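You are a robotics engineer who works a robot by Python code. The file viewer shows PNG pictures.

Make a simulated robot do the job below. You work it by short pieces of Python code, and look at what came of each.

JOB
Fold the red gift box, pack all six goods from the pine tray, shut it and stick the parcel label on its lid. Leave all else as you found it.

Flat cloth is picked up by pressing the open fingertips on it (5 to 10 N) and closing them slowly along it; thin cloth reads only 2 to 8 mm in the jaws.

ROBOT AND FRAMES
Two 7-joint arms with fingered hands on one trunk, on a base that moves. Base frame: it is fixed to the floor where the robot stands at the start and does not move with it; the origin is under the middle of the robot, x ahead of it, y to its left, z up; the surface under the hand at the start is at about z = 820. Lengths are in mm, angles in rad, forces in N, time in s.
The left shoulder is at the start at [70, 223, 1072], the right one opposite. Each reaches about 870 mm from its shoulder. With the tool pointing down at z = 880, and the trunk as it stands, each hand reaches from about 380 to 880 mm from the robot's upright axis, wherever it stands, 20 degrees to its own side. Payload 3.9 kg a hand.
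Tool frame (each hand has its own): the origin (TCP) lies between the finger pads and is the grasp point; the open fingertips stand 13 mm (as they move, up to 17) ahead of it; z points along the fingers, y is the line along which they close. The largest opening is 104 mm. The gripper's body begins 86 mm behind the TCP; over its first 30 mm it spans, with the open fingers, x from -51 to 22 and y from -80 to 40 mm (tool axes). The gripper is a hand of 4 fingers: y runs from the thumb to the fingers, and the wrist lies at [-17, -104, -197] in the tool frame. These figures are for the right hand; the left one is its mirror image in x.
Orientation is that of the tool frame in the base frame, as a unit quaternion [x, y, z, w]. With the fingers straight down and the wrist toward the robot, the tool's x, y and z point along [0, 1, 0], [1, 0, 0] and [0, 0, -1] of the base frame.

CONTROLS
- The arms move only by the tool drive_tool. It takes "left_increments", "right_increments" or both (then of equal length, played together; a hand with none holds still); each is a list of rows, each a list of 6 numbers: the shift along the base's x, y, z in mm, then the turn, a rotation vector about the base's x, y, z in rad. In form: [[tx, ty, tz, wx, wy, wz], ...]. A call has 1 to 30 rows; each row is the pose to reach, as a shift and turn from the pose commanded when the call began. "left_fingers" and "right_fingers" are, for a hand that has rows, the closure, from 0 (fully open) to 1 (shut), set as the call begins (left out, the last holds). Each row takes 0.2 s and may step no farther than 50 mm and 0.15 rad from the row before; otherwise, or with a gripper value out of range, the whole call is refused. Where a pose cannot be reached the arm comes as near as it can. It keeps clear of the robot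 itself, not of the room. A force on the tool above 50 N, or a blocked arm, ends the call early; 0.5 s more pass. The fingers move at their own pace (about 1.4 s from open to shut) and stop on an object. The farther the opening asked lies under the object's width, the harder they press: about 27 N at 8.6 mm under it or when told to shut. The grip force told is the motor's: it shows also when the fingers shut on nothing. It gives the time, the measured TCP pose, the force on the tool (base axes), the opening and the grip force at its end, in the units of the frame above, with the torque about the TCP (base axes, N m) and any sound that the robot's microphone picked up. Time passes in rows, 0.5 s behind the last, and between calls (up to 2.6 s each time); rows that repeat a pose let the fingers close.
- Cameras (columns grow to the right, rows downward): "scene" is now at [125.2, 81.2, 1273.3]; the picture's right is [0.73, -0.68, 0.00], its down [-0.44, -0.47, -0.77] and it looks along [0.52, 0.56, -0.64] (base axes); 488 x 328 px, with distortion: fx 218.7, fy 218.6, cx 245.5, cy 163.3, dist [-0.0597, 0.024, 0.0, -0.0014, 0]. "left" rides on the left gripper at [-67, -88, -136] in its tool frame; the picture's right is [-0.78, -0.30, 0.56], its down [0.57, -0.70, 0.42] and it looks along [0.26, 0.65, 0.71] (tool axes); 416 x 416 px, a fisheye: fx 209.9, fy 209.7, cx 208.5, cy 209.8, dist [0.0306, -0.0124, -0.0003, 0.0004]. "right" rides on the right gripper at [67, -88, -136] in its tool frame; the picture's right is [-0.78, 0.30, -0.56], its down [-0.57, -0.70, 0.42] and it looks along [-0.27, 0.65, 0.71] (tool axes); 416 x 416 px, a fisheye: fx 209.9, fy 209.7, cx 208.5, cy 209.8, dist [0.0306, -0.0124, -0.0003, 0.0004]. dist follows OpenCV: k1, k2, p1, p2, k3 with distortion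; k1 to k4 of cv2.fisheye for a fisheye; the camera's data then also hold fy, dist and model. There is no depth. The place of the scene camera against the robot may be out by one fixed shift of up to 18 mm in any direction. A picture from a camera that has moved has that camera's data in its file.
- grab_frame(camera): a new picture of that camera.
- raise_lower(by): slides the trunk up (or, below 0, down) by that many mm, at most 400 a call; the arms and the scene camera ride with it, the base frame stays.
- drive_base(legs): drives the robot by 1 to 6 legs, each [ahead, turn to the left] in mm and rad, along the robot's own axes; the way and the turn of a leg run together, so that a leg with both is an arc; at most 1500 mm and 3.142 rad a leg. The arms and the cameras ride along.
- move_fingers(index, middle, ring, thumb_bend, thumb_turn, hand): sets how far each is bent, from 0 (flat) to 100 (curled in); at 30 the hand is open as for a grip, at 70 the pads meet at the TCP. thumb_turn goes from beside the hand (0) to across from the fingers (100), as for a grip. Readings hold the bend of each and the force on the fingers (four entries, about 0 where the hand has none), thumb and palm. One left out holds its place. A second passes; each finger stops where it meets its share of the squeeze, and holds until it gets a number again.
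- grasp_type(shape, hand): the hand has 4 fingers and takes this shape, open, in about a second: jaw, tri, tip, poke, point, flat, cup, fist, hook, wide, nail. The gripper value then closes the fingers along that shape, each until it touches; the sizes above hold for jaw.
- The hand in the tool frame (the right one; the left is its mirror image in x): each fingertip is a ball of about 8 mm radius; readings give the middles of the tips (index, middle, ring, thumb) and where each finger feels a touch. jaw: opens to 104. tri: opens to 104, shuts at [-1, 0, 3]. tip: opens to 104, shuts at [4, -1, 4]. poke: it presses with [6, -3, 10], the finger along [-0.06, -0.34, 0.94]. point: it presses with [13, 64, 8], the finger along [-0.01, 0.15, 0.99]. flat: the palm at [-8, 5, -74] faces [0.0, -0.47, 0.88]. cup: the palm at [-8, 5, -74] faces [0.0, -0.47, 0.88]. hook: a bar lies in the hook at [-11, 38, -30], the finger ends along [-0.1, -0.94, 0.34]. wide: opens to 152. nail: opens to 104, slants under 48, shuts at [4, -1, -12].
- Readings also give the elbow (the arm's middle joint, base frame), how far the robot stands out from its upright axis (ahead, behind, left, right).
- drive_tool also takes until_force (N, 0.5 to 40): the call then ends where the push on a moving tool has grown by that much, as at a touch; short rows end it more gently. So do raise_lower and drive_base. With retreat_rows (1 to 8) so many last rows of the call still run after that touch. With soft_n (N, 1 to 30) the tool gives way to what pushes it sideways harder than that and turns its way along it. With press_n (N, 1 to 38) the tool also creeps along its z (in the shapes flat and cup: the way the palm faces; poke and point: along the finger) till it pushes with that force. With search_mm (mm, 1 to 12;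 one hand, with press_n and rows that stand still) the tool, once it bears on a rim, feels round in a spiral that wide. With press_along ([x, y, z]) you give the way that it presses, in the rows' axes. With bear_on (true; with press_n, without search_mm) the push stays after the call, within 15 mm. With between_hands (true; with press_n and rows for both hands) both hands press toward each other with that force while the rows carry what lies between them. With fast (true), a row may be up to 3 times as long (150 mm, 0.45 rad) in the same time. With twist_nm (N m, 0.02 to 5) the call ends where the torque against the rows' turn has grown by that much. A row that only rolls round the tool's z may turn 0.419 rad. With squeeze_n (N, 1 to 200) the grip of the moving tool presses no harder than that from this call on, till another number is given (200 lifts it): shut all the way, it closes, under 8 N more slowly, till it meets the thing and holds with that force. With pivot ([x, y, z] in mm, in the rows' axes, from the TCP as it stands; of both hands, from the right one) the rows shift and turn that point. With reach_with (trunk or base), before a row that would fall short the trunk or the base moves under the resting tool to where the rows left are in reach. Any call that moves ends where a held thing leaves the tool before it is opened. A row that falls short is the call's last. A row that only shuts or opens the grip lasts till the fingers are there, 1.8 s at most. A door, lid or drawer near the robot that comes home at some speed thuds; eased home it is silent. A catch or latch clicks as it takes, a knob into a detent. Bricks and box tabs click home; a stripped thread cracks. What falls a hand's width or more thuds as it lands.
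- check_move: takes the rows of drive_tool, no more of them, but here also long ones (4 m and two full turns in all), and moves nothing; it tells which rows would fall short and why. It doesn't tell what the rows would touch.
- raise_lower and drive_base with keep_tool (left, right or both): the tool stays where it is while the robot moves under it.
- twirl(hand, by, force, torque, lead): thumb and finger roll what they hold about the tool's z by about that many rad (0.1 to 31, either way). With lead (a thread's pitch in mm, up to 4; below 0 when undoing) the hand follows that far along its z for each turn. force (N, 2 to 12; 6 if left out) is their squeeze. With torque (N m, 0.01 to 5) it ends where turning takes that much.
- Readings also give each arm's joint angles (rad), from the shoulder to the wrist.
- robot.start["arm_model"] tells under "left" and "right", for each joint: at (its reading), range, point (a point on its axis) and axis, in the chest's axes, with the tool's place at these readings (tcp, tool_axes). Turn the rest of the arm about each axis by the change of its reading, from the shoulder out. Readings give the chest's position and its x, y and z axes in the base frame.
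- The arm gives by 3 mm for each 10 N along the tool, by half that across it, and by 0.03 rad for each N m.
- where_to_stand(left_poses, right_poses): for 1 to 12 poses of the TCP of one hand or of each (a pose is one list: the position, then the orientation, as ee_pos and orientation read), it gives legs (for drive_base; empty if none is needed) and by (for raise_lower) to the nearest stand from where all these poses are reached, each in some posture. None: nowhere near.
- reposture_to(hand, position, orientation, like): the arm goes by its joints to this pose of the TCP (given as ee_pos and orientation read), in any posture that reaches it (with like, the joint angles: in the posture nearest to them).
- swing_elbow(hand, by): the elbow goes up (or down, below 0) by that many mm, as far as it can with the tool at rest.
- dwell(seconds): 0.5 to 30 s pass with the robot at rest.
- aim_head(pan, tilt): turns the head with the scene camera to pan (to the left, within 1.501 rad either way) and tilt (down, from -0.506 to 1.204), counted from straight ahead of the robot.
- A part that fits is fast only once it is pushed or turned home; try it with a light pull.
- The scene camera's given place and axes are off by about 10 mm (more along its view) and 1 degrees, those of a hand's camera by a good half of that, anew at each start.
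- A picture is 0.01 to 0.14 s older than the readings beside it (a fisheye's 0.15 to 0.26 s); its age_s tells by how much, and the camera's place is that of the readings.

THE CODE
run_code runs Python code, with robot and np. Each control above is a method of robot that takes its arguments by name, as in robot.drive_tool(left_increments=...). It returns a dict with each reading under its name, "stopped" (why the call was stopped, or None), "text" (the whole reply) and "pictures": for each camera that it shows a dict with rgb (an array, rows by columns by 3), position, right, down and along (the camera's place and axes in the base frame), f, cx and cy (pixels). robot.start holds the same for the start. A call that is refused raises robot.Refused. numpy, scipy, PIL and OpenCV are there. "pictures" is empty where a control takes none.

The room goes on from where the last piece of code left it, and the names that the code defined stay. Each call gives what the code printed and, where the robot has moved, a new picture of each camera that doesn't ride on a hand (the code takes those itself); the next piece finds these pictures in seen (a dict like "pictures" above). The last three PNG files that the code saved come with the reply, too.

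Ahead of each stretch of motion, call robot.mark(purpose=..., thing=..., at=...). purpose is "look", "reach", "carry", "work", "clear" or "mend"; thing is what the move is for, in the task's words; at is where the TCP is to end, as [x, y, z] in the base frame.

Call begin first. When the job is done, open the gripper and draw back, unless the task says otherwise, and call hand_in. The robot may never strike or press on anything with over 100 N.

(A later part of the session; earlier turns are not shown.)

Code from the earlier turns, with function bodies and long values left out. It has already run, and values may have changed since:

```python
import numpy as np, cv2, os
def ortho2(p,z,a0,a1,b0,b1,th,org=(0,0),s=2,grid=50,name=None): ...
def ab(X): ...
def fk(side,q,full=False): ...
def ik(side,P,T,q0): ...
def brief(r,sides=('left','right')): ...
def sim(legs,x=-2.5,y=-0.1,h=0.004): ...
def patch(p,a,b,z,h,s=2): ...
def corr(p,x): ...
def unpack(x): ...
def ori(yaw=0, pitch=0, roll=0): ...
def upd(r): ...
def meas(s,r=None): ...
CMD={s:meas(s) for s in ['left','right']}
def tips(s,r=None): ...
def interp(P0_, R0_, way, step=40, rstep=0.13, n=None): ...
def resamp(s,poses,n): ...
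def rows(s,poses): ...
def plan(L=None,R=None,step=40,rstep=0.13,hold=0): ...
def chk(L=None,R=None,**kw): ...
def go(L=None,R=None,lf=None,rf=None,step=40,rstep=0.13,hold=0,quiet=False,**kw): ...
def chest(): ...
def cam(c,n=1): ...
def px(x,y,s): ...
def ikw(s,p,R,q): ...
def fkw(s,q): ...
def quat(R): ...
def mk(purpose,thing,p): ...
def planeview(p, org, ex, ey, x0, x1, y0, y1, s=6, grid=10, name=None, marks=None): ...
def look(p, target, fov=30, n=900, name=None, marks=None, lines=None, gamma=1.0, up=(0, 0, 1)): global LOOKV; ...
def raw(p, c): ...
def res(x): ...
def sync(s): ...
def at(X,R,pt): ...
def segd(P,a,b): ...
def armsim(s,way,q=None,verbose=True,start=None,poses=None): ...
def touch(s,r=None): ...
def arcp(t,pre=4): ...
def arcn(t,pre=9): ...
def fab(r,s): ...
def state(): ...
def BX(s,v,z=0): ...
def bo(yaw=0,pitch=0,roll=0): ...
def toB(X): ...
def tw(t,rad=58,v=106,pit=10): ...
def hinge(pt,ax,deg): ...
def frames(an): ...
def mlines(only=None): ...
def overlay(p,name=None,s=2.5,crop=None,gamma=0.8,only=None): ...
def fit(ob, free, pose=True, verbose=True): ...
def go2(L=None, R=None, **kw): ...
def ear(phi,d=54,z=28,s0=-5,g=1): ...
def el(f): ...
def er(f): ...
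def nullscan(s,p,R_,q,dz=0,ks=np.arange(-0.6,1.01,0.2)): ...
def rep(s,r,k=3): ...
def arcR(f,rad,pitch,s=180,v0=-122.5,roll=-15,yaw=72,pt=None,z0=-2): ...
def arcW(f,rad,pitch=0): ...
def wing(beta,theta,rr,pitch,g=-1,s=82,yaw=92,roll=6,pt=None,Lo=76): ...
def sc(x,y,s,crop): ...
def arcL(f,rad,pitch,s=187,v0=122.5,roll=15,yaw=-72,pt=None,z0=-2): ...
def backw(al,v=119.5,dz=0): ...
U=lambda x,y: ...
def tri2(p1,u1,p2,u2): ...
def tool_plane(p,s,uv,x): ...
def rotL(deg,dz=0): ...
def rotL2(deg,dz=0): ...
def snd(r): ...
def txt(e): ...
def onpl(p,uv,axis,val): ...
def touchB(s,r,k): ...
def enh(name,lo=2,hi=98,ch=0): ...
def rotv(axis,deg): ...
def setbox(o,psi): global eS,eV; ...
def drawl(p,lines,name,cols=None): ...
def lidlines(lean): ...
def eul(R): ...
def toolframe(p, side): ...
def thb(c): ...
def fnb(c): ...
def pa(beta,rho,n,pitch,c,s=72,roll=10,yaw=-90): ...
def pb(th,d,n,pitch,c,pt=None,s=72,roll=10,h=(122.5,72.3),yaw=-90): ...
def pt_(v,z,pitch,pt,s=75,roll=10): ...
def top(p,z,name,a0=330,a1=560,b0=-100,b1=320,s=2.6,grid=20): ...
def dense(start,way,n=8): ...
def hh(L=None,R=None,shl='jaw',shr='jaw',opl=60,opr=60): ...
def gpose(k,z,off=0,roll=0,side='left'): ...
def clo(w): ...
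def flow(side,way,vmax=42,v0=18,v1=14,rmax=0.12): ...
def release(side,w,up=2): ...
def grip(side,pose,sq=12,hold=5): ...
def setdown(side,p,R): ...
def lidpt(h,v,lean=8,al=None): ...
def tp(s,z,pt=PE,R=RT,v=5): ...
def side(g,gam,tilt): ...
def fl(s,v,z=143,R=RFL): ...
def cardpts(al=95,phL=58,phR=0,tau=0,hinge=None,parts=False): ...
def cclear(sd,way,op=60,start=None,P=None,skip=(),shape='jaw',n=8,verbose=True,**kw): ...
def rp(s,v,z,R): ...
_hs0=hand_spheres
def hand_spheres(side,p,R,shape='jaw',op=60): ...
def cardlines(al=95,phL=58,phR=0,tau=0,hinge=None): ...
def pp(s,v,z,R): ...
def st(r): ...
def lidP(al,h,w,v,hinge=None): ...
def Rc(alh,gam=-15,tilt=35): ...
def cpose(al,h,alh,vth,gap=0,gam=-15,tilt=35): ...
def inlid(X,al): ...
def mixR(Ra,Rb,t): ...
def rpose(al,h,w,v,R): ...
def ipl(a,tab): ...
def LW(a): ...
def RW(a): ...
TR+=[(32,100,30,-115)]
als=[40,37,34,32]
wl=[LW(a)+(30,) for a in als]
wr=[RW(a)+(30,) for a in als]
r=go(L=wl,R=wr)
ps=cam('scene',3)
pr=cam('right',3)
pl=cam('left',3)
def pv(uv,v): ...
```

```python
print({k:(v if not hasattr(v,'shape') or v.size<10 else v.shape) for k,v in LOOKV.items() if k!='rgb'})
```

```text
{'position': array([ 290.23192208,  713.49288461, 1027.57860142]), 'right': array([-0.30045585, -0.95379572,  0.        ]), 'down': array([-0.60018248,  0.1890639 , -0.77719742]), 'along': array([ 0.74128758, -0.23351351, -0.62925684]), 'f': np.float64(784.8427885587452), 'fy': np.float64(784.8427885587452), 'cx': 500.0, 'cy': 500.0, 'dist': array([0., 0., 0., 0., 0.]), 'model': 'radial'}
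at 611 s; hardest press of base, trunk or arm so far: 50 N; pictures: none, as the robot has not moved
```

```python
def vray(uv,V=None):
    V=V or LOOKV
    d=V['along']+V['right']*(uv[0]-V['cx'])/V['f']+V['down']*(uv[1]-V['cy'])/V['f']
    o=toB(ab(np.array(V['position']))); e=toB(ab(np.array(V['position'])+100*d))
    return o,(e-o)/100
def pv(uv,val,ax=1):
    o,d=vray(uv); return np.round(o+d*(val-o[ax])/d[ax],1)
look(pr,BX(50,-90,90),fov=70,n=1000,name='c.png',gamma=0.7)
print('R cam: lid corner',pv((508,258),-112.5),'far corner',pv((245,176),112.5),'wall top front',pv((392,662),-122),'side wall top front',pv((415,652),-124),'tuck edge straight end',pv((345,405),-105),'tuck tip',pv((262,432),-82),'flap corner',pv((452,528),-108), 'bottom',pv((428,842),-124))
look(pl,BX(50,110,90),fov=65,n=1000,name='b.png',gamma=0.7)
print('L cam: lid corner',pv((548,190),112.5),'wall top front',pv((632,727),122),'side wall top',pv((612,712),124),'tuck edge',pv((745,425),105),'tuck tip',pv((885,482),82),'bottom',pv((588,885),124))
import os
for f in ('c.png','b.png'): os.remove(f)
```

```text
R cam: lid corner [  39.3 -112.5  165.6] far corner [ 31.6 112.5 166. ] wall top front [   0.2 -122.    72.4] side wall top front [   5.9 -124.    75. ] tuck edge straight end [   0.9 -105.   135.7] tuck tip [-14.4 -82.  123.6] flap corner [  24.9 -108.    97.2] bottom [   5.3 -124.     0.2]
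L cam: lid corner [ 34.9 112.5 164.7] wall top front [ -5.7 122.   73.8] side wall top [ -1.8 124.   76.4] tuck edge [ -4.5 105.  136.9] tuck tip [-19.6  82.  123.3] bottom [ -2.3 124.    5. ]
at 611 s; hardest press of base, trunk or arm so far: 50 N; pictures: none, as the robot has not moved
```

```python
HINGE=np.array([160.,72.])
def hand_spheres(side,p,R,shape='jaw',op=60):
    if shape!='point': return _hs0(side,p,R,shape,op)
    C=np.array([[-17,-104,-197],[67,-88,-136],[25,-96,-166],[-12,-60,-140],[-10,-25,-110],[-12,15,-90],[10,-25,-65],[21,33,-26],[13,65,-2],[13,61,-22],[13,53,-44],[13,38,-68],[-11,15,-30],[-35,15,-32],[-11,36,-70],[-35,36,-72],[20,5,-38]],float)
    rad=np.array([48,25,20,36,40,38,24,10,8,9.5,11,13,12,12,13,13,14])
    if side=='left': C[:,0]*=-1
    return p+C@R.T,rad
RK=bo(45,20,-8)
wr=[pp(62,-138,108,bo(67,12,0)),pp(10,-140,130,bo(60,15,-3)),pp(-34,-85,138,bo(51,18,-6)),pp(-30,-10,130,RK)]
wp=[pp(-16,-5,118,RK),pp(-5,-5,107,RK),pp(6,-5,102,RK)]
print(cclear('right',wr[1:],start=wr[0],shape='point',al=36,phL=96,phR=90,tau=73),cclear('right',wr[1:],start=wr[0],shape='point',al=29,phL=96,phR=90,tau=73))
print(cclear('right',None,start=wp[-1],shape='point',al=29,phL=96,phR=90,tau=105))
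C,rad=hand_spheres('right',*wp[-1],'point'); P=cardpts(29,96,90,105); allp=np.vstack(list(P.values())); print(np.round(np.linalg.norm(C[:,None]-allp[None],axis=2).min(1)-rad))
armsim('right',wr+wp)
print(chk(R=wr+wp)['text'][:300])
```

```text
{'lid': (28, 0.0, 9), 'fL': (126, 2.5, 8), 'fR': (18, 0.0, 8), 'tuck': (2, 1.2, 8), 'walls': (33, 0.0, 8)} {'lid': (23, 0.0, 8), 'fL': (128, 2.5, 8), 'fR': (18, 0.0, 8), 'tuck': (11, 1.1, 8), 'walls': (33, 0.0, 8)}
{'lid': (23, 0.0, 15), 'fL': (107, 0.0, 8), 'fR': (38, 0.0, 13), 'tuck': (1, 0.0, 8), 'walls': (23, 0.0, 8)}
[157. 173. 178. 105.  65.  33.  67.  35.   1.  13.  28.  48.  26.  12.
  35.  23.  49.]
[614. 151. 925.] e0 el[ 337. -232. 1215.] wr[ 558.   14. 1092.] card91 [ 1.6   1.23 -1.73  2.09  1.54 -0.3   0.1 ]
[558. 181. 937.] e0 el[ 318. -259. 1151.] wr[ 470.   53. 1097.] card107 [ 1.22  1.27 -1.43  2.34  0.66 -0.55  0.84]
[532. 251. 935.] e0 el[ 364. -210. 1098.] wr[ 417.  135. 1088.] card96 [ 1.15  0.98 -1.4   2.34  0.31 -0.93  1.15]
[545. 295. 918.] e0 el[ 390. -161. 1074.] wr[ 420.  186. 1068.] card80 [ 1.16  0.77 -1.44  2.2   0.22 -1.03  1.22]
[567. 295. 902.] e0 el[ 390. -158. 1068.] wr[ 442.  186. 1052.] card76 [ 1.15  0.76 -1.45  2.11  0.21 -0.96  1.21]
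every row is in reach
right fingertips at the last pose, as now bent (base frame): [[427.0, 546.0, 923.0], [408.0, 462.0, 954.0], [423.0, 450.0, 960.0], [404.0, 514.0, 935.0]]
every row is in reach
right fingertips at the last pose, as now bent (base frame): [[427.0, 546.0, 923.0], [408.0, 462.0, 954.0], [423.0, 450.0, 960.0], [404.0, 514.0, 935.0]]
at 611 s; hardest press of base, trunk or arm so far: 50 N; pictures: scene
```

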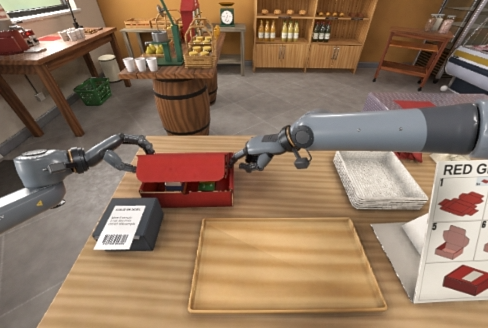

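```python
RK=bo(46,12,-12)
wr=[pp(60,-138,108,bo(67,11,0)),pp(-8,-143,132,bo(60,11,-4)),pp(-38,-85,140,bo(52,12,-8)),pp(-30,-5,130,RK)]
wp=[pp(-16,0,118,RK),pp(-5,0,107,RK),pp(6,0,102,RK)]
print(cclear('right',wr[1:],start=wr[0],shape='point',al=36,phL=96,phR=90,tau=73)['tuck'])
C,rad=hand_spheres('right',*wp[-1],'point'); print(np.round(np.linalg.norm(C[:,None]-allp[None],axis=2).min(1)-rad))
armsim('right',wr+wp)
L36=CMD['left']
def Lal(a,h=80): 
    a0=np.radians(36.3); a=np.radians(a)
    return (L36[0]+np.array([h*(np.cos(a0)-np.cos(a)),0,h*(np.sin(a)-np.sin(a0))]),L36[1])
mk('reach','tuck flap of the gift box',wr[-1][0])
r=go(L=[Lal(29.5)+(1.5,)],R=flow('right',wr,vmax=34,v0=12,v1=14),rstep=0.14)
st(r); print(np.round(ab(np.array(r['right_elbow']))),r['right_joint angles'])
ps=cam('scene',3); look(ps,BX(60,0,100),fov=42,n=900,name='a.png',gamma=0.7,lines=cardlines(30,96,90,73))
pr=cam('right',3); look(pr,BX(20,-40,100),fov=70,n=1000,name='c.png',gamma=0.7)
pl=cam('left',3); look(pl,BX(10,70,100),fov=65,n=1000,name='b.png',gamma=0.7)
```

```text
(7, 2.5, 8)
[160. 179. 181. 109.  67.  34.  70.  36.   1.  13.  27.  46.  27.  14.
  35.  26.  54.]
[604. 149. 929.] e0 el[ 334. -234. 1219.] wr[ 550.   20. 1102.] card99 [ 1.62  1.25 -1.72  2.13  1.5  -0.35  0.15]
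[547. 179. 945.] e0 el[ 323. -251. 1185.] wr[ 464.   64. 1118.] card124 [ 1.4   1.29 -1.54  2.38  0.78 -0.6   0.83]
[529. 251. 945.] e0 el[ 383. -190. 1157.] wr[ 422.  155. 1115.] card115 [ 1.41  0.98 -1.52  2.34  0.53 -0.97  1.15]
[544. 298. 928.] e0 el[ 412. -135. 1142.] wr[ 427.  212. 1098.] card100 [ 1.43  0.76 -1.55  2.18  0.49 -1.08  1.23]
[566. 297. 912.] e0 el[ 413. -132. 1134.] wr[ 449.  212. 1082.] card95 [ 1.41  0.74 -1.57  2.1   0.47 -1.02  1.21]
t 614.1 stopped None
left abz [658.3 465.6 937. ] F [1.4 3.7 3.7] T [0.07, -0.14, 0.02] w 38.3 gf 2.9 ff [0.1, 2.3, 2.1, 0.0, 1.3, 0.0]
right abz [529.8 291.5 942.4] F [ 0.6 -0.2 -0.6] T [0.02, -0.01, -0.02] w 0.0 gf 0.1 ff [0.1, 0.0, 0.1, 0.1, 0.1, 0.0]
  > left_touch: [-, [15.4, 27.1, 11.7], [29.7, 28.2, 9.1], [-3.0, -29.0, 11.2]]
  > left joints allow a turn about the tool's z of: [1.396, -0.698]
  > right joints allow a turn about the tool's z of: [1.745, -0.698]
  > hardest press of base, trunk or arm so far: 50 N
  > stops so far: 2, the hardest at 56 N
L [[78.9, 98.0, 128.5], [93.1, 108.3, 118.6], [102.6, 123.6, 105.6], [40.6, 118.0, 100.0]] [None, [15.4, 27.1, 11.7], [29.7, 28.2, 9.1], [-3.0, -29.0, 11.2]]
R [[-30.8, -7.6, 130.4], [-79.2, -74.2, 174.7], [-69.4, -89.5, 183.3], [-64.9, -27.3, 145.9]] None
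SOUND []
[ 406. -129. 1205.] [1.681, 0.813, -1.721, 2.255, 0.536, -1.0, 1.408]
at 614 s; hardest press of base, trunk or arm so far: 50 N; pictures: scene, a.png, c.png, b.png
```

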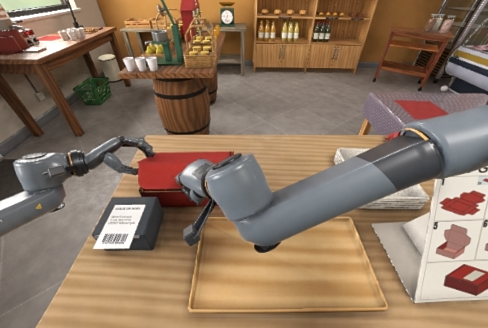

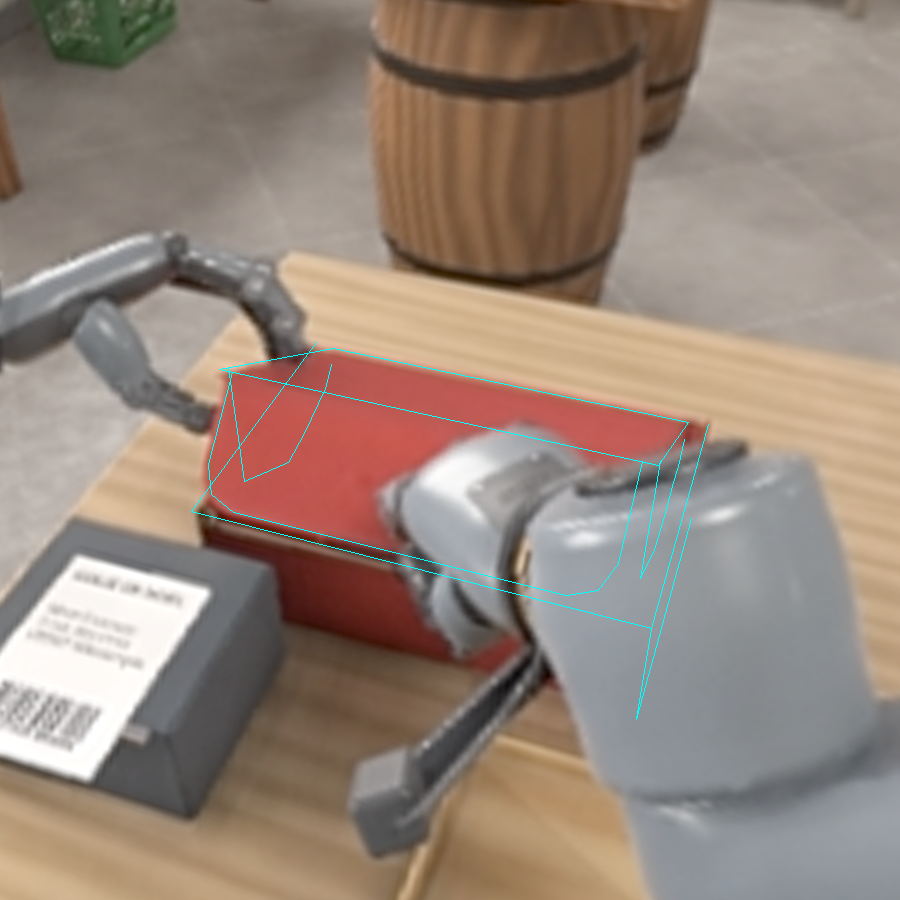

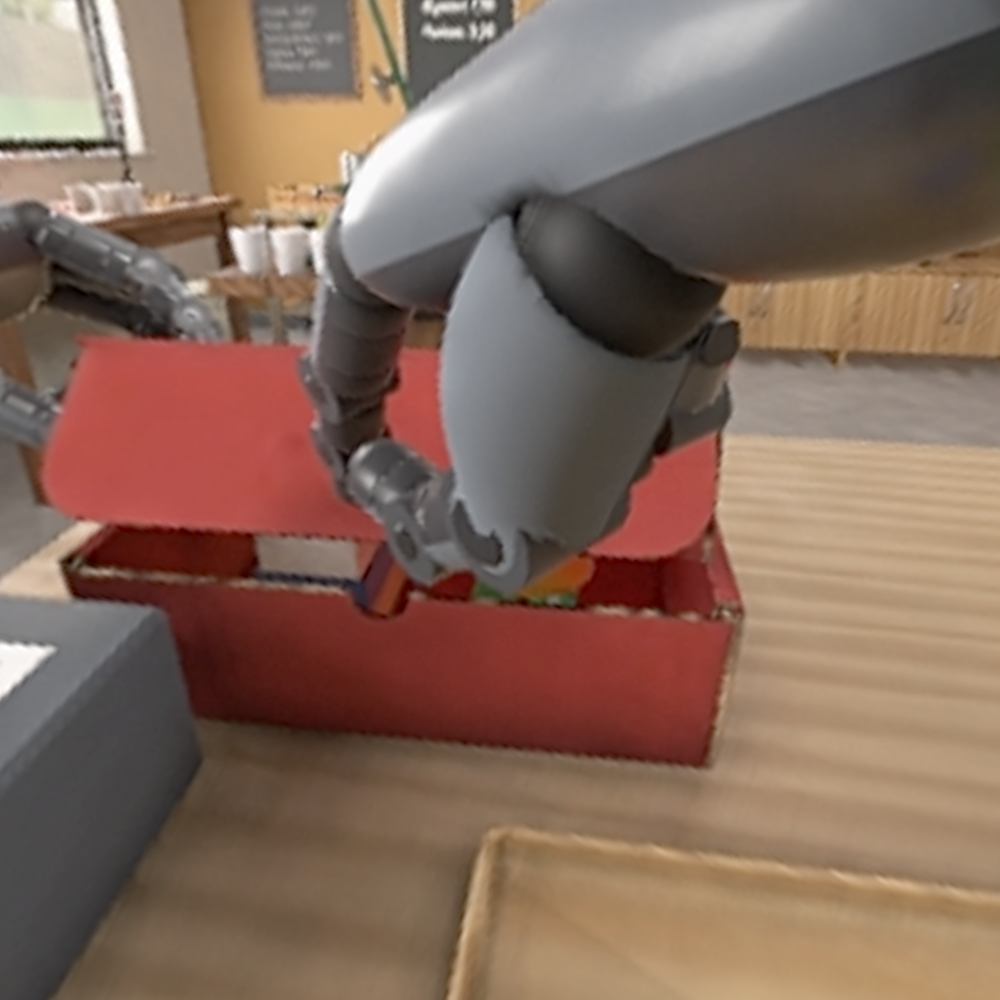

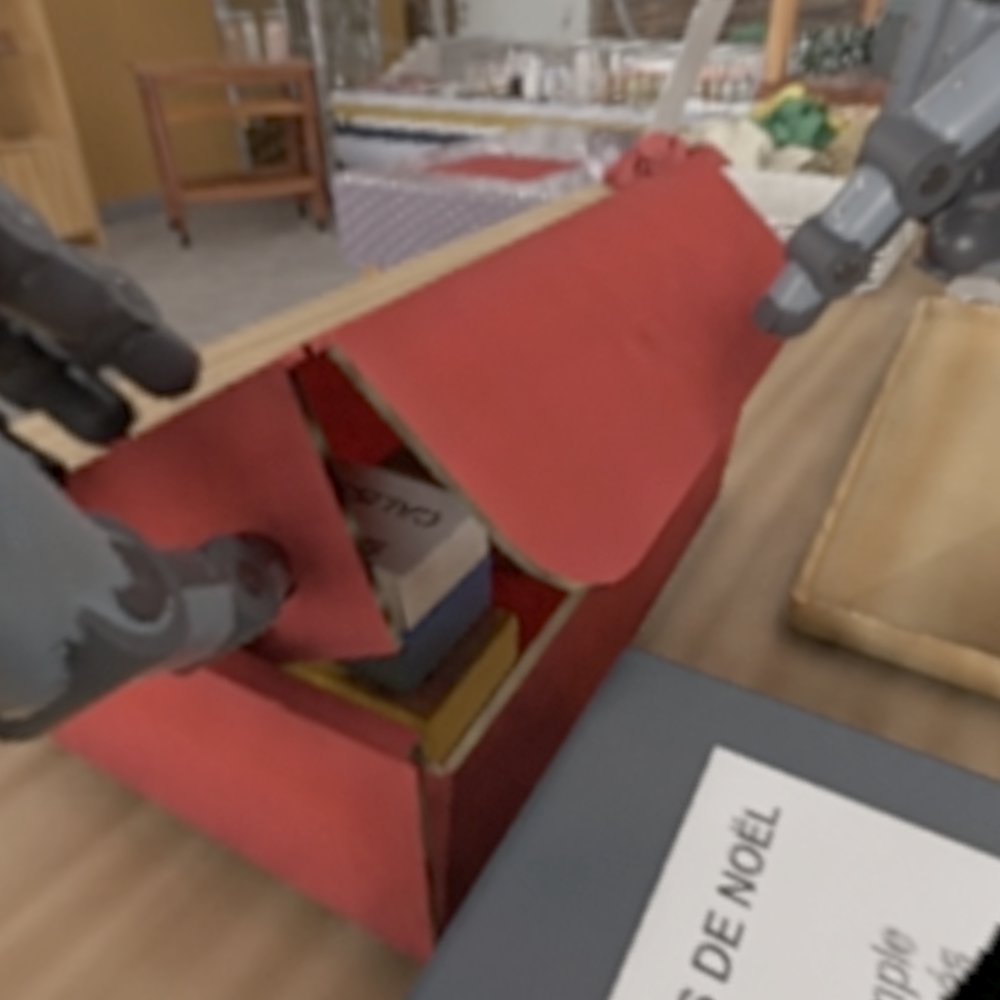

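```python
print('lid corner',pv((308,348),112.5),'tuck tip',pv((612,582),82),'wall',pv((438,772),122))
mk('work','tuck flap of the gift box',wp[-1][0])
r=go(R=[wp[0]+(10,),wp[1]+(6,),wp[2]+(4,)])
st(r); print(r['left_ft_force'],r['left_finger forces'])
ps=cam('scene',3); look(ps,BX(60,0,100),fov=42,n=900,name='a.png',gamma=0.7)
pr=cam('right',3); look(pr,BX(20,-40,100),fov=70,n=1000,name='c.png',gamma=0.7)
pl=cam('left',3); look(pl,BX(10,70,100),fov=55,n=1000,name='b.png',gamma=0.7)
```

```text
lid corner [ 20.6 112.5 148.9] tuck tip [-23.1  82.   97.8] wall [ -7.1 122.   73.2]
t 616.3 stopped None
right abz [567.  298.3 915. ] F [-2.6  0.1  0.4] T [0.07, -0.01, 0.15] w 96.1 gf 0.2 ff [2.8, 0.0, 0.0, 0.0, 0.1, 0.0]
  > left_touch: [-, [15.0, 26.6, 11.9], [29.4, 27.3, 9.1], [-2.6, -28.9, 12.9]]
  > right_touch: [[9.8, 70.8, 5.7], -, -, -]
  > right joints allow a turn about the tool's z of: [1.92, -0.698]
  > hardest press of base, trunk or arm so far: 50 N
  > stops so far: 2, the hardest at 56 N
L [[78.5, 96.4, 126.0], [92.7, 106.7, 116.1], [101.7, 121.5, 103.6], [40.2, 116.5, 97.7]] [None, [15.0, 26.6, 11.9], [29.4, 27.3, 9.1], [-2.6, -28.9, 12.9]]
R [[6.2, -0.4, 103.2], [-42.1, -67.4, 147.2], [-32.1, -82.7, 155.8], [-27.9, -20.3, 118.6]] [[9.8, 70.8, 5.7], None, None, None]
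SOUND []
[0.5, 1.3, 2.4] [0.0, 1.7, 1.6, 0.0, 1.1, 0.0]
at 616 s; hardest press of base, trunk or arm so far: 50 N; pictures: scene, a.png, c.png, b.png
```

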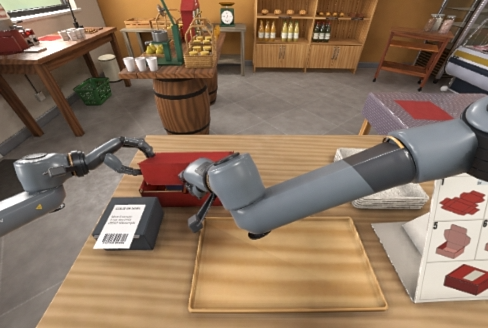

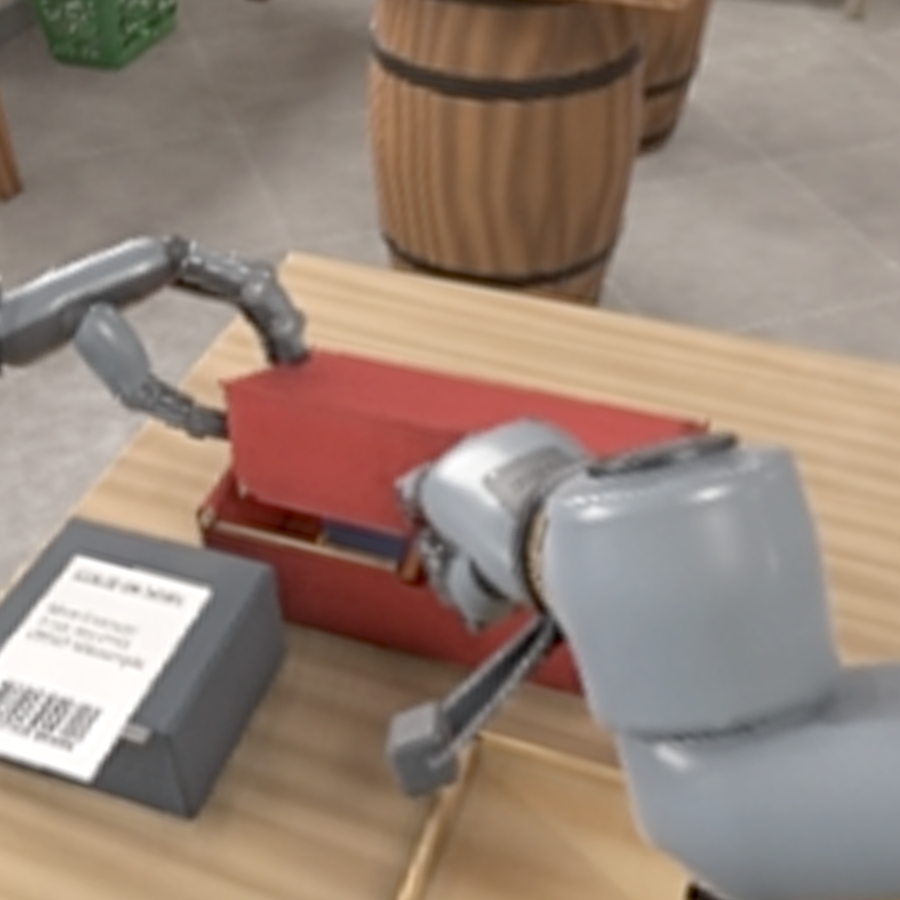

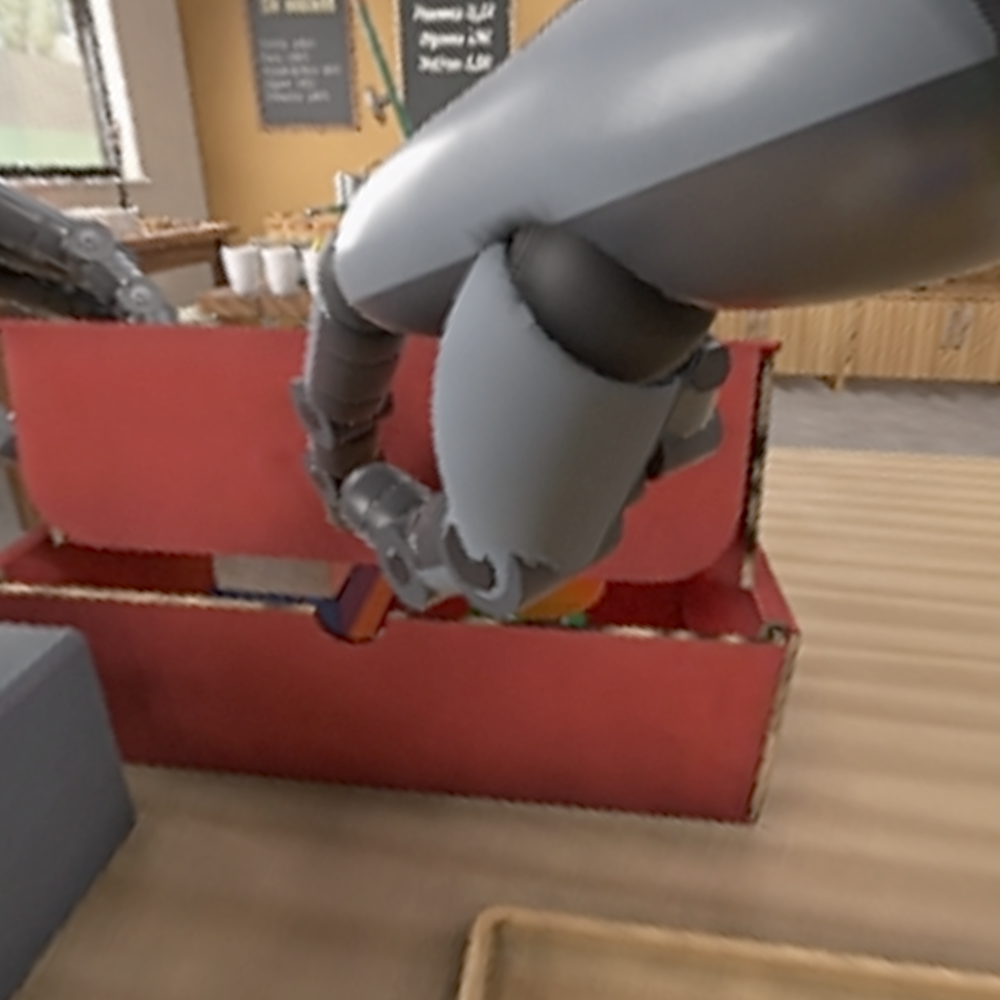

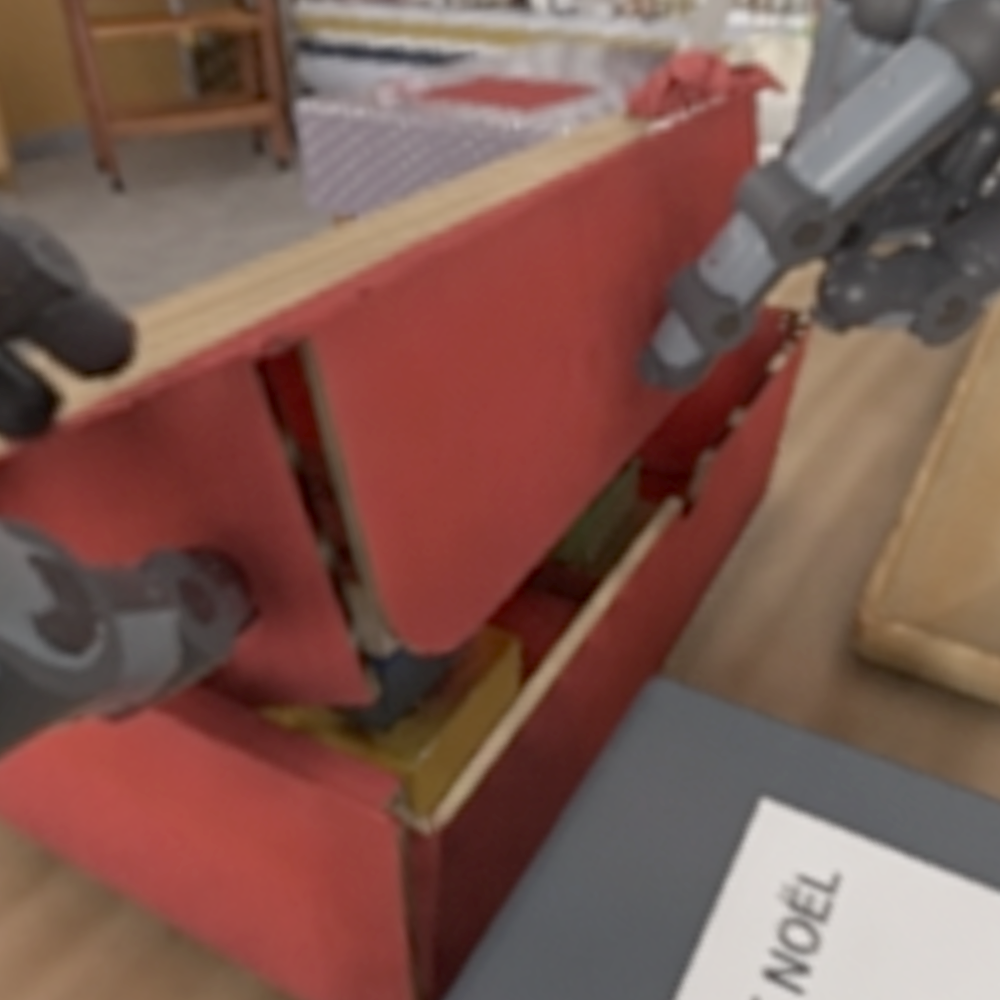

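```python
print('lid corner',pv((275,348),112.5),'tuck tip',pv((455,648),82),'wall',pv((425,826),122))
wl=[Lal(26)+(2,),Lal(20)+(3,)]
wr=[pp(5,0,96,RK)+(2.1,),pp(0,0,88,RK)+(3.2,)]
mk('work','lid and tuck flap of the gift box',wr[-1][0])
r=go(L=wl,R=wr)
st(r)
ps=cam('scene',3); look(ps,BX(60,0,100),fov=42,n=900,name='a.png',gamma=0.7)
pr=cam('right',3); look(pr,BX(20,-40,90),fov=70,n=1000,name='c.png',gamma=0.7)
pl=cam('left',3); look(pl,BX(20,80,90),fov=65,n=1000,name='b.png',gamma=0.7)
```

```text
lid corner [ 19.8 112.5 144.2] tuck tip [13.1 82.  71.5] wall [ -7.3 122.   75.1]
t 617.9 stopped None
left abz [653.7 466.  925.1] F [1.3 3.  5.9] T [0.13, -0.23, -0.02] w 38.0 gf 1.9 ff [0.0, 2.9, 4.4, 0.1, 1.7, 0.1]
right abz [559.  297.8 898.2] F [-0.9  0.  -1. ] T [-0.02, 0.01, 0.12] w 96.1 gf 0.1 ff [1.7, 0.1, 0.0, 0.0, 0.0, 0.0]
  > left_touch: [-, [15.7, 28.9, 12.6], [27.9, 29.2, 8.7], [-2.9, -30.3, 12.0]]
  > right_touch: [[8.4, 67.6, 7.1], -, -, -]
  > left joints allow a turn about the tool's z of: [1.396, -0.698]
  > right joints allow a turn about the tool's z of: [1.92, -1.047]
  > hardest press of base, trunk or arm so far: 50 N
  > stops so far: 2, the hardest at 56 N
L [[74.3, 98.4, 116.7], [89.1, 108.8, 106.8], [99.3, 123.8, 95.3], [36.0, 118.3, 88.1]] [None, [15.7, 28.9, 12.6], [27.9, 29.2, 8.7], [-2.9, -30.3, 12.0]]
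R [[-2.5, -2.7, 84.3], [-50.1, -67.9, 130.5], [-40.2, -83.2, 139.0], [-35.9, -20.8, 101.7]] [[8.4, 67.6, 7.1], None, None, None]
SOUND []
at 618 s; hardest press of base, trunk or arm so far: 50 N; pictures: scene, a.png, c.png, b.png
```

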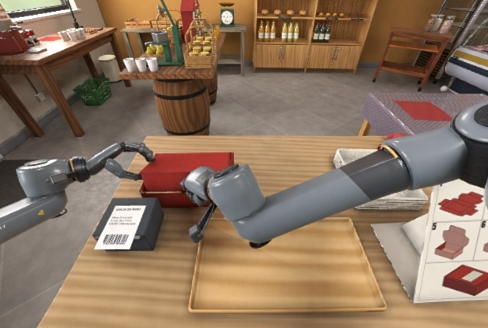

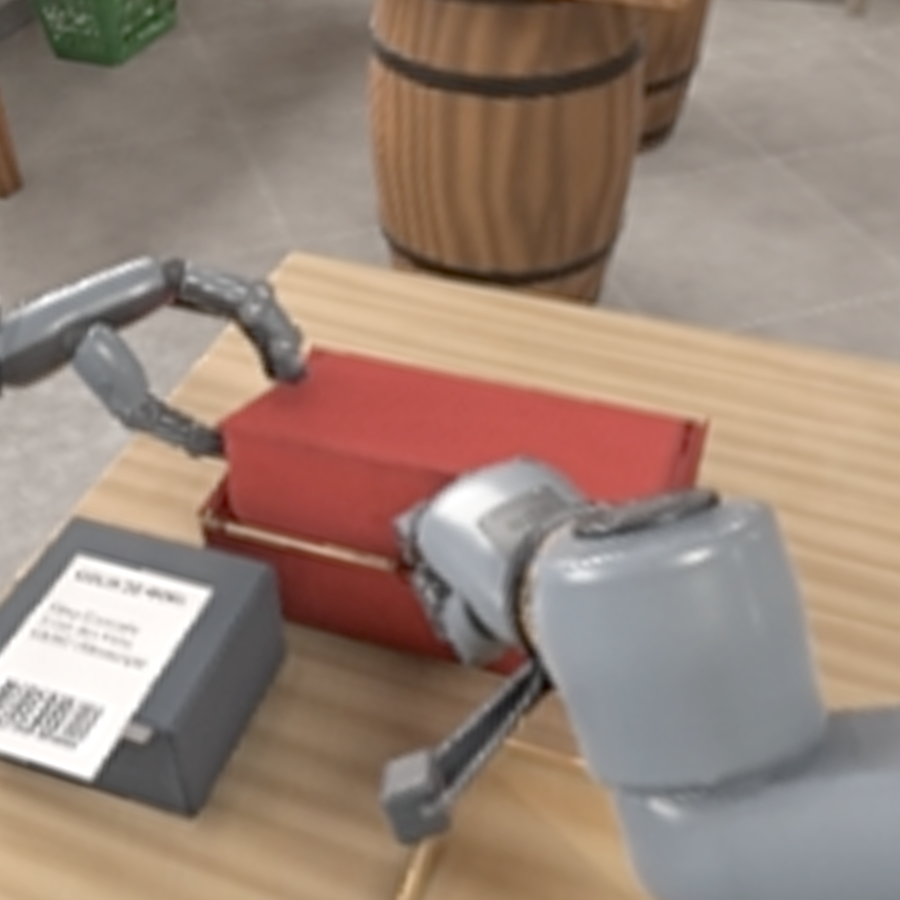

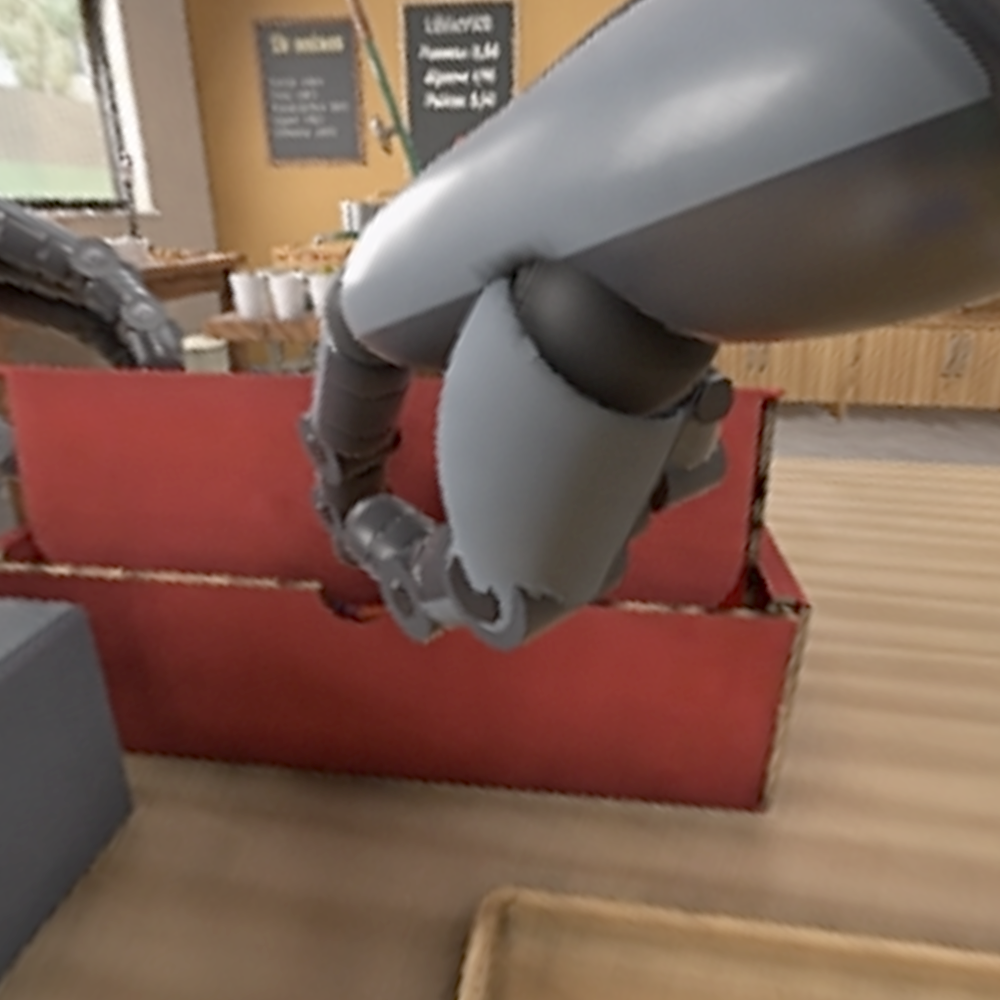

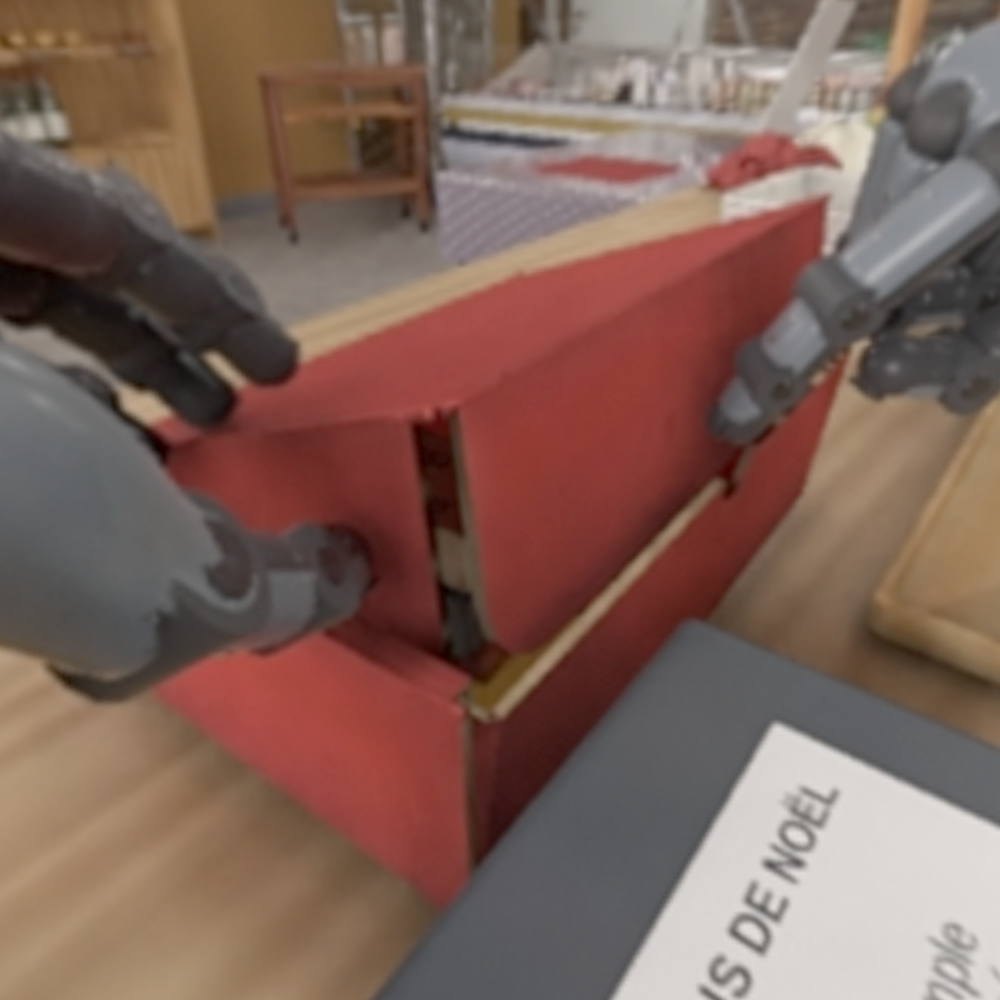

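```python
wr=[pp(-10,0,98,RK)+(15,),pp(-4,0,140,RK)+(22,),pp(30,0,142,RK)+(18,),pp(31,0,124,RK)+(9,),pp(28,0,100,RK)+(8,),pp(27,0,83,RK)+(6,)]
c0=CMD['left']
holdn=[(c0[0]+np.array([0,0,-0.2*(i+1)]),c0[1],5) for i in range(7)]
wl=holdn+[(c0[0]+np.array([0,16,4]),c0[1],9),(c0[0]+np.array([-25,70,25]),c0[1],17)]
print(cclear('right',wr[:3],shape='point',al=21.5,phL=96,phR=90,tau=85))
mk('work','lid of the gift box',wr[-1][0])
r=go(L=wl,R=wr)
st(r); print(np.round(ab(np.array(r['right_elbow']))))
ps=cam('scene',3); look(ps,BX(60,0,80),fov=42,n=900,name='a.png',gamma=0.7)
pr=cam('right',3); look(pr,BX(20,-20,70),fov=75,n=1000,name='c.png',gamma=0.7)
pl=cam('left',3); look(pl,BX(10,90,70),fov=75,n=1000,name='b.png',gamma=0.7)
```

```text
{'lid': (6, 2.1, 8), 'fL': (104, 0.0, 8), 'fR': (46, 0.0, 13), 'tuck': (-6, 0.0, 8), 'walls': (9, 0.0, 8)}
t 620.6 stopped stopped in row 12 (left hand): the held thing left the tool; the commanded pose is now the measured one
left abz [651.1 475.5 923.5] F [ 0.3 -0.2 -0.5] T [0.0, 0.0, 0.0] w 38.0 gf 0.0 ff [0.0, 0.0, 0.1, 0.0, 0.0, 0.1]
right abz [590.8 297.2 924.9] F [0.1 0.4 0.3] T [-0.02, -0.01, 0.0] w 96.1 gf 0.2 ff [0.1, 0.1, 0.1, 0.0, 0.0, 0.1]
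  > left joints allow a turn about the tool's z of: [1.222, -0.698]
  > right joints allow a turn about the tool's z of: [2.094, -0.698]
  > hardest press of base, trunk or arm so far: 50 N
  > stops so far: 2, the hardest at 56 N
  > stopped in row 12 (left hand): the held thing left the tool; the commanded pose is now the measured one
L [[73.3, 108.1, 116.7], [83.6, 119.1, 103.9], [94.4, 132.7, 92.7], [31.5, 129.1, 86.0]] None
R [[28.7, -3.1, 114.0], [-18.6, -68.7, 157.0], [-8.8, -84.1, 165.5], [-4.2, -21.5, 128.7]] None
SOUND []
[ 414. -118. 1194.]
at 621 s; hardest press of base, trunk or arm so far: 50 N; pictures: scene, a.png, c.png, b.png
```

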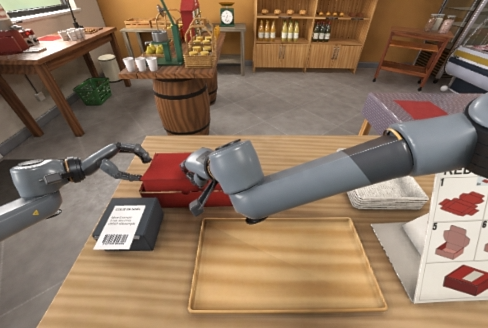

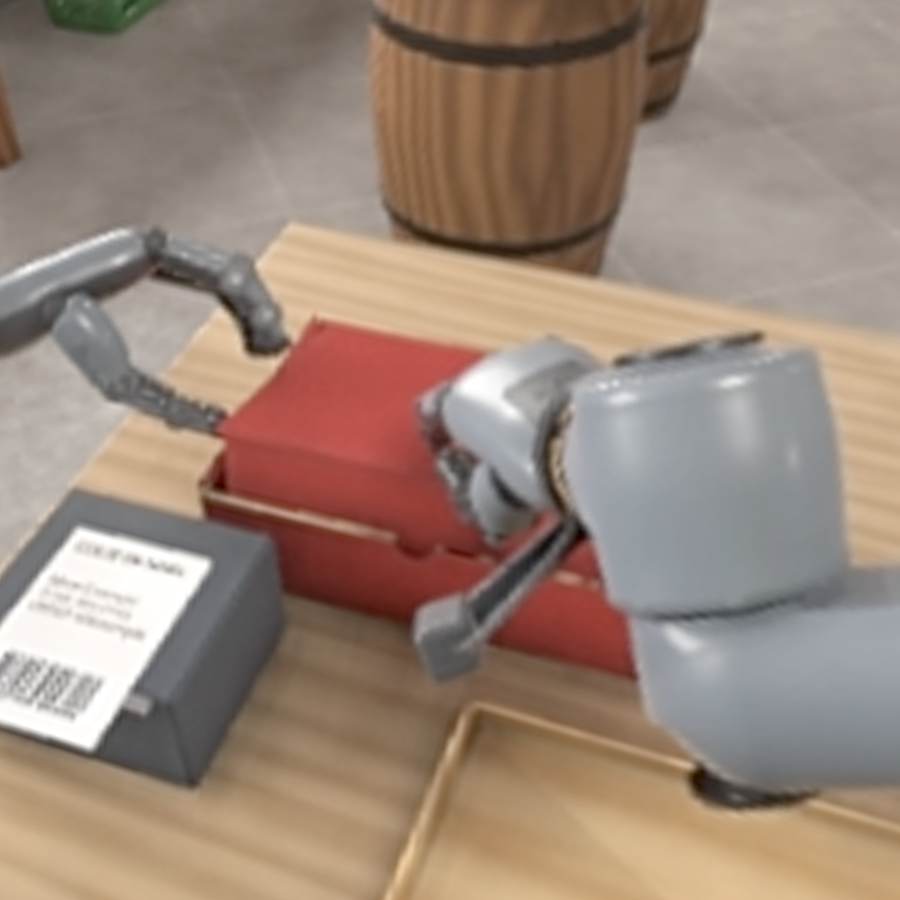

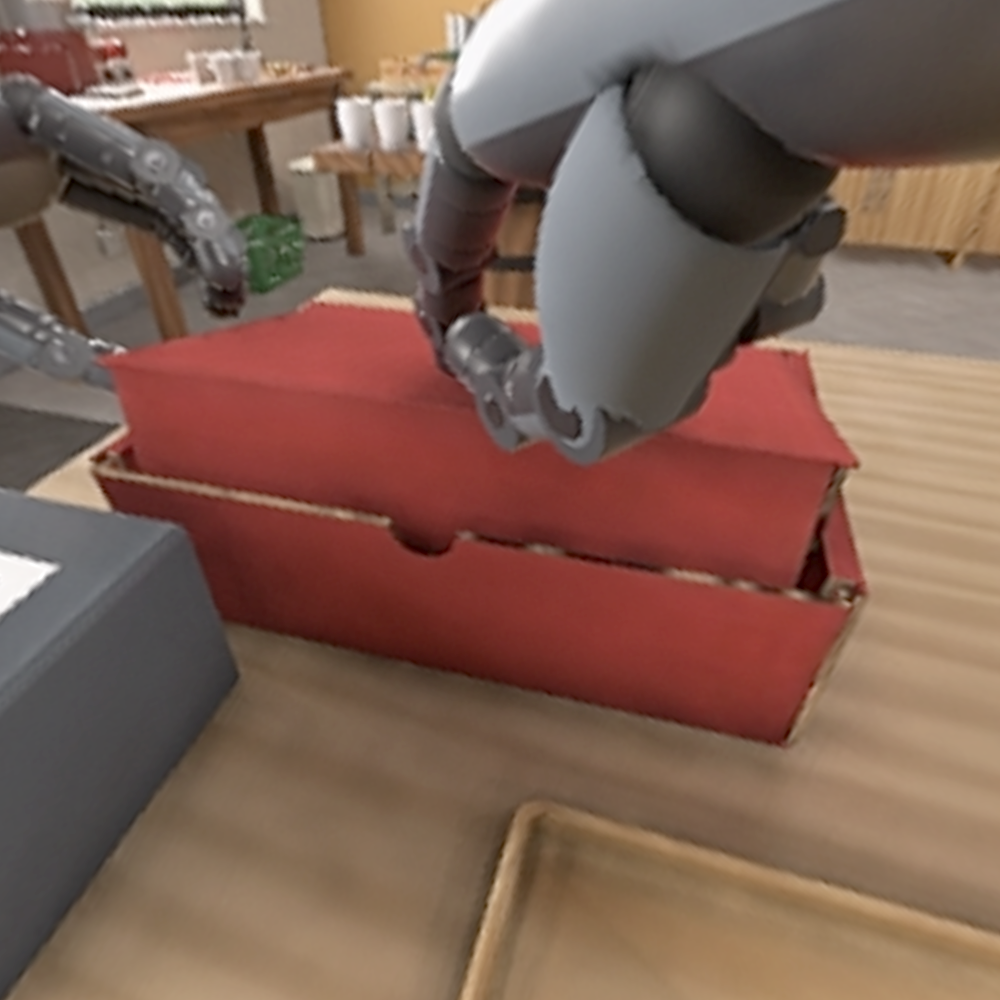

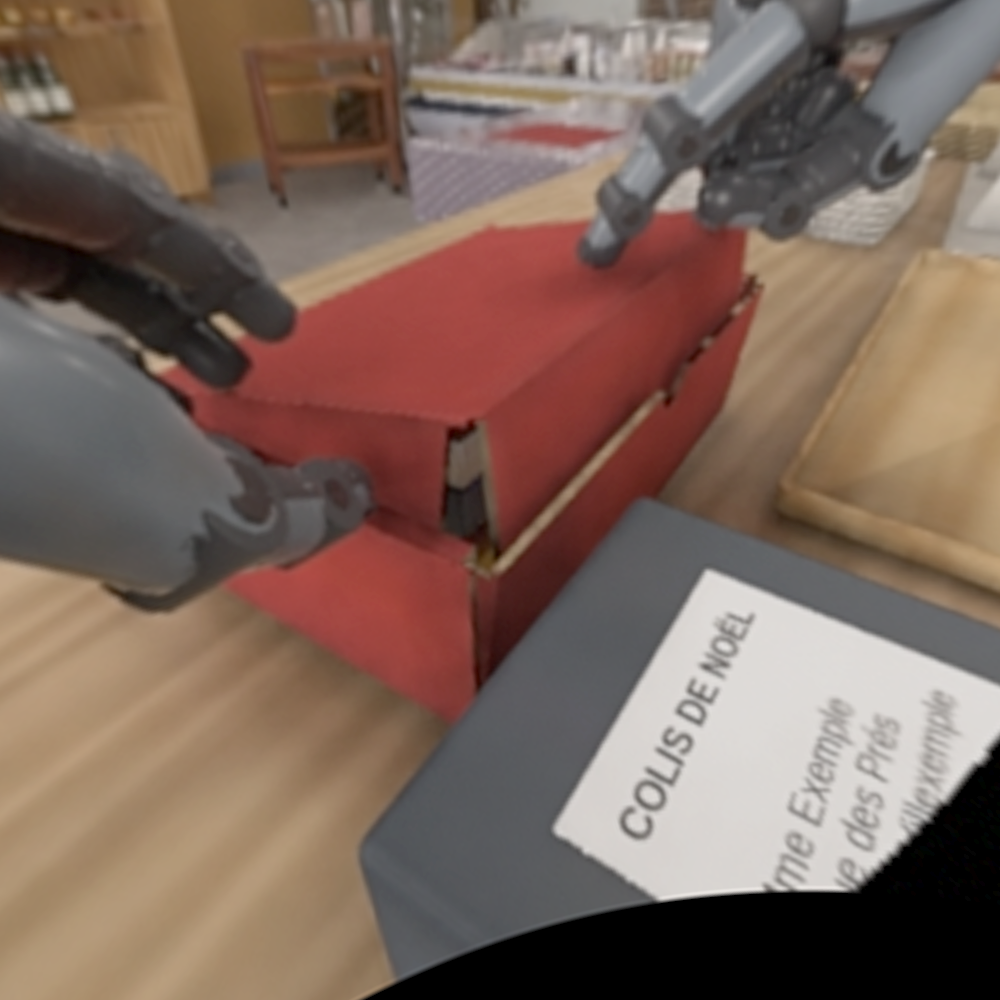

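```python
sync('left'); sync('right')
c0=CMD['left']
wl=[(c0[0]+np.array([-8,30,8]),c0[1],14),(np.array([570.,590,950]),c0[1],28)]
wr=[pp(28,0,98,RK)+(8,),pp(27,0,83,RK)+(5,)]
print(chk(L=wl)['text'][:60])
mk('work','lid of the gift box',wr[-1][0])
r=go(L=wl,R=wr)
st(r)
ps=cam('scene',3); look(ps,BX(0,50,70),fov=52,n=900,name='a.png',gamma=0.7)
pr=cam('right',3); look(pr,BX(-20,60,60),fov=95,n=1000,name='c.png',gamma=0.7)
pl=cam('left',4); look(pl,np.array([520,470,890.]),fov=75,n=1000,name='b.png',gamma=0.8)
```

```text
every row is in reach
left fingertips at the last pose, as now bent (base frame): [[329.0, 753.0, 966.0], [336.0, 768.0, 953.0], [340.0, 785.0, 942.0], [284.0, 757.0, 935.0]]
every row is in reach
left fingertips at the last pose, as n
t 622.8 stopped None
left abz [570.2 591.9 950.3] F [-0.  -0.5 -0.6] T [-0.02, -0.01, 0.0] w 38.3 gf 0.0 ff [0.1, 0.1, 0.0, 0.1, 0.0, 0.1]
right abz [587.9 297.1 894.5] F [0.7 0.8 3.1] T [0.12, -0.02, 0.0] w 96.1 gf 0.0 ff [2.2, 0.0, 0.0, 0.0, 0.0, 0.1]
  > right_touch: [[14.4, 61.3, 5.9], -, -, -]
  > left joints allow a turn about the tool's z of: [1.047, -1.396]
  > right joints allow a turn about the tool's z of: [2.094, -2.094]
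  > hardest press of base, trunk or arm so far: 50 N
  > stops so far: 2, the hardest at 56 N
L [[-8.1, 223.8, 143.5], [2.0, 235.1, 130.7], [12.0, 250.5, 119.0], [-50.1, 245.1, 112.8]] None
R [[26.8, -1.8, 82.7], [-21.6, -68.8, 126.6], [-11.8, -84.2, 135.1], [-7.1, -21.6, 98.3]] [[14.4, 61.3, 5.9], None, None, None]
SOUND []
at 623 s; hardest press of base, trunk or arm so far: 50 N; pictures: scene, a.png, c.png, b.png
```

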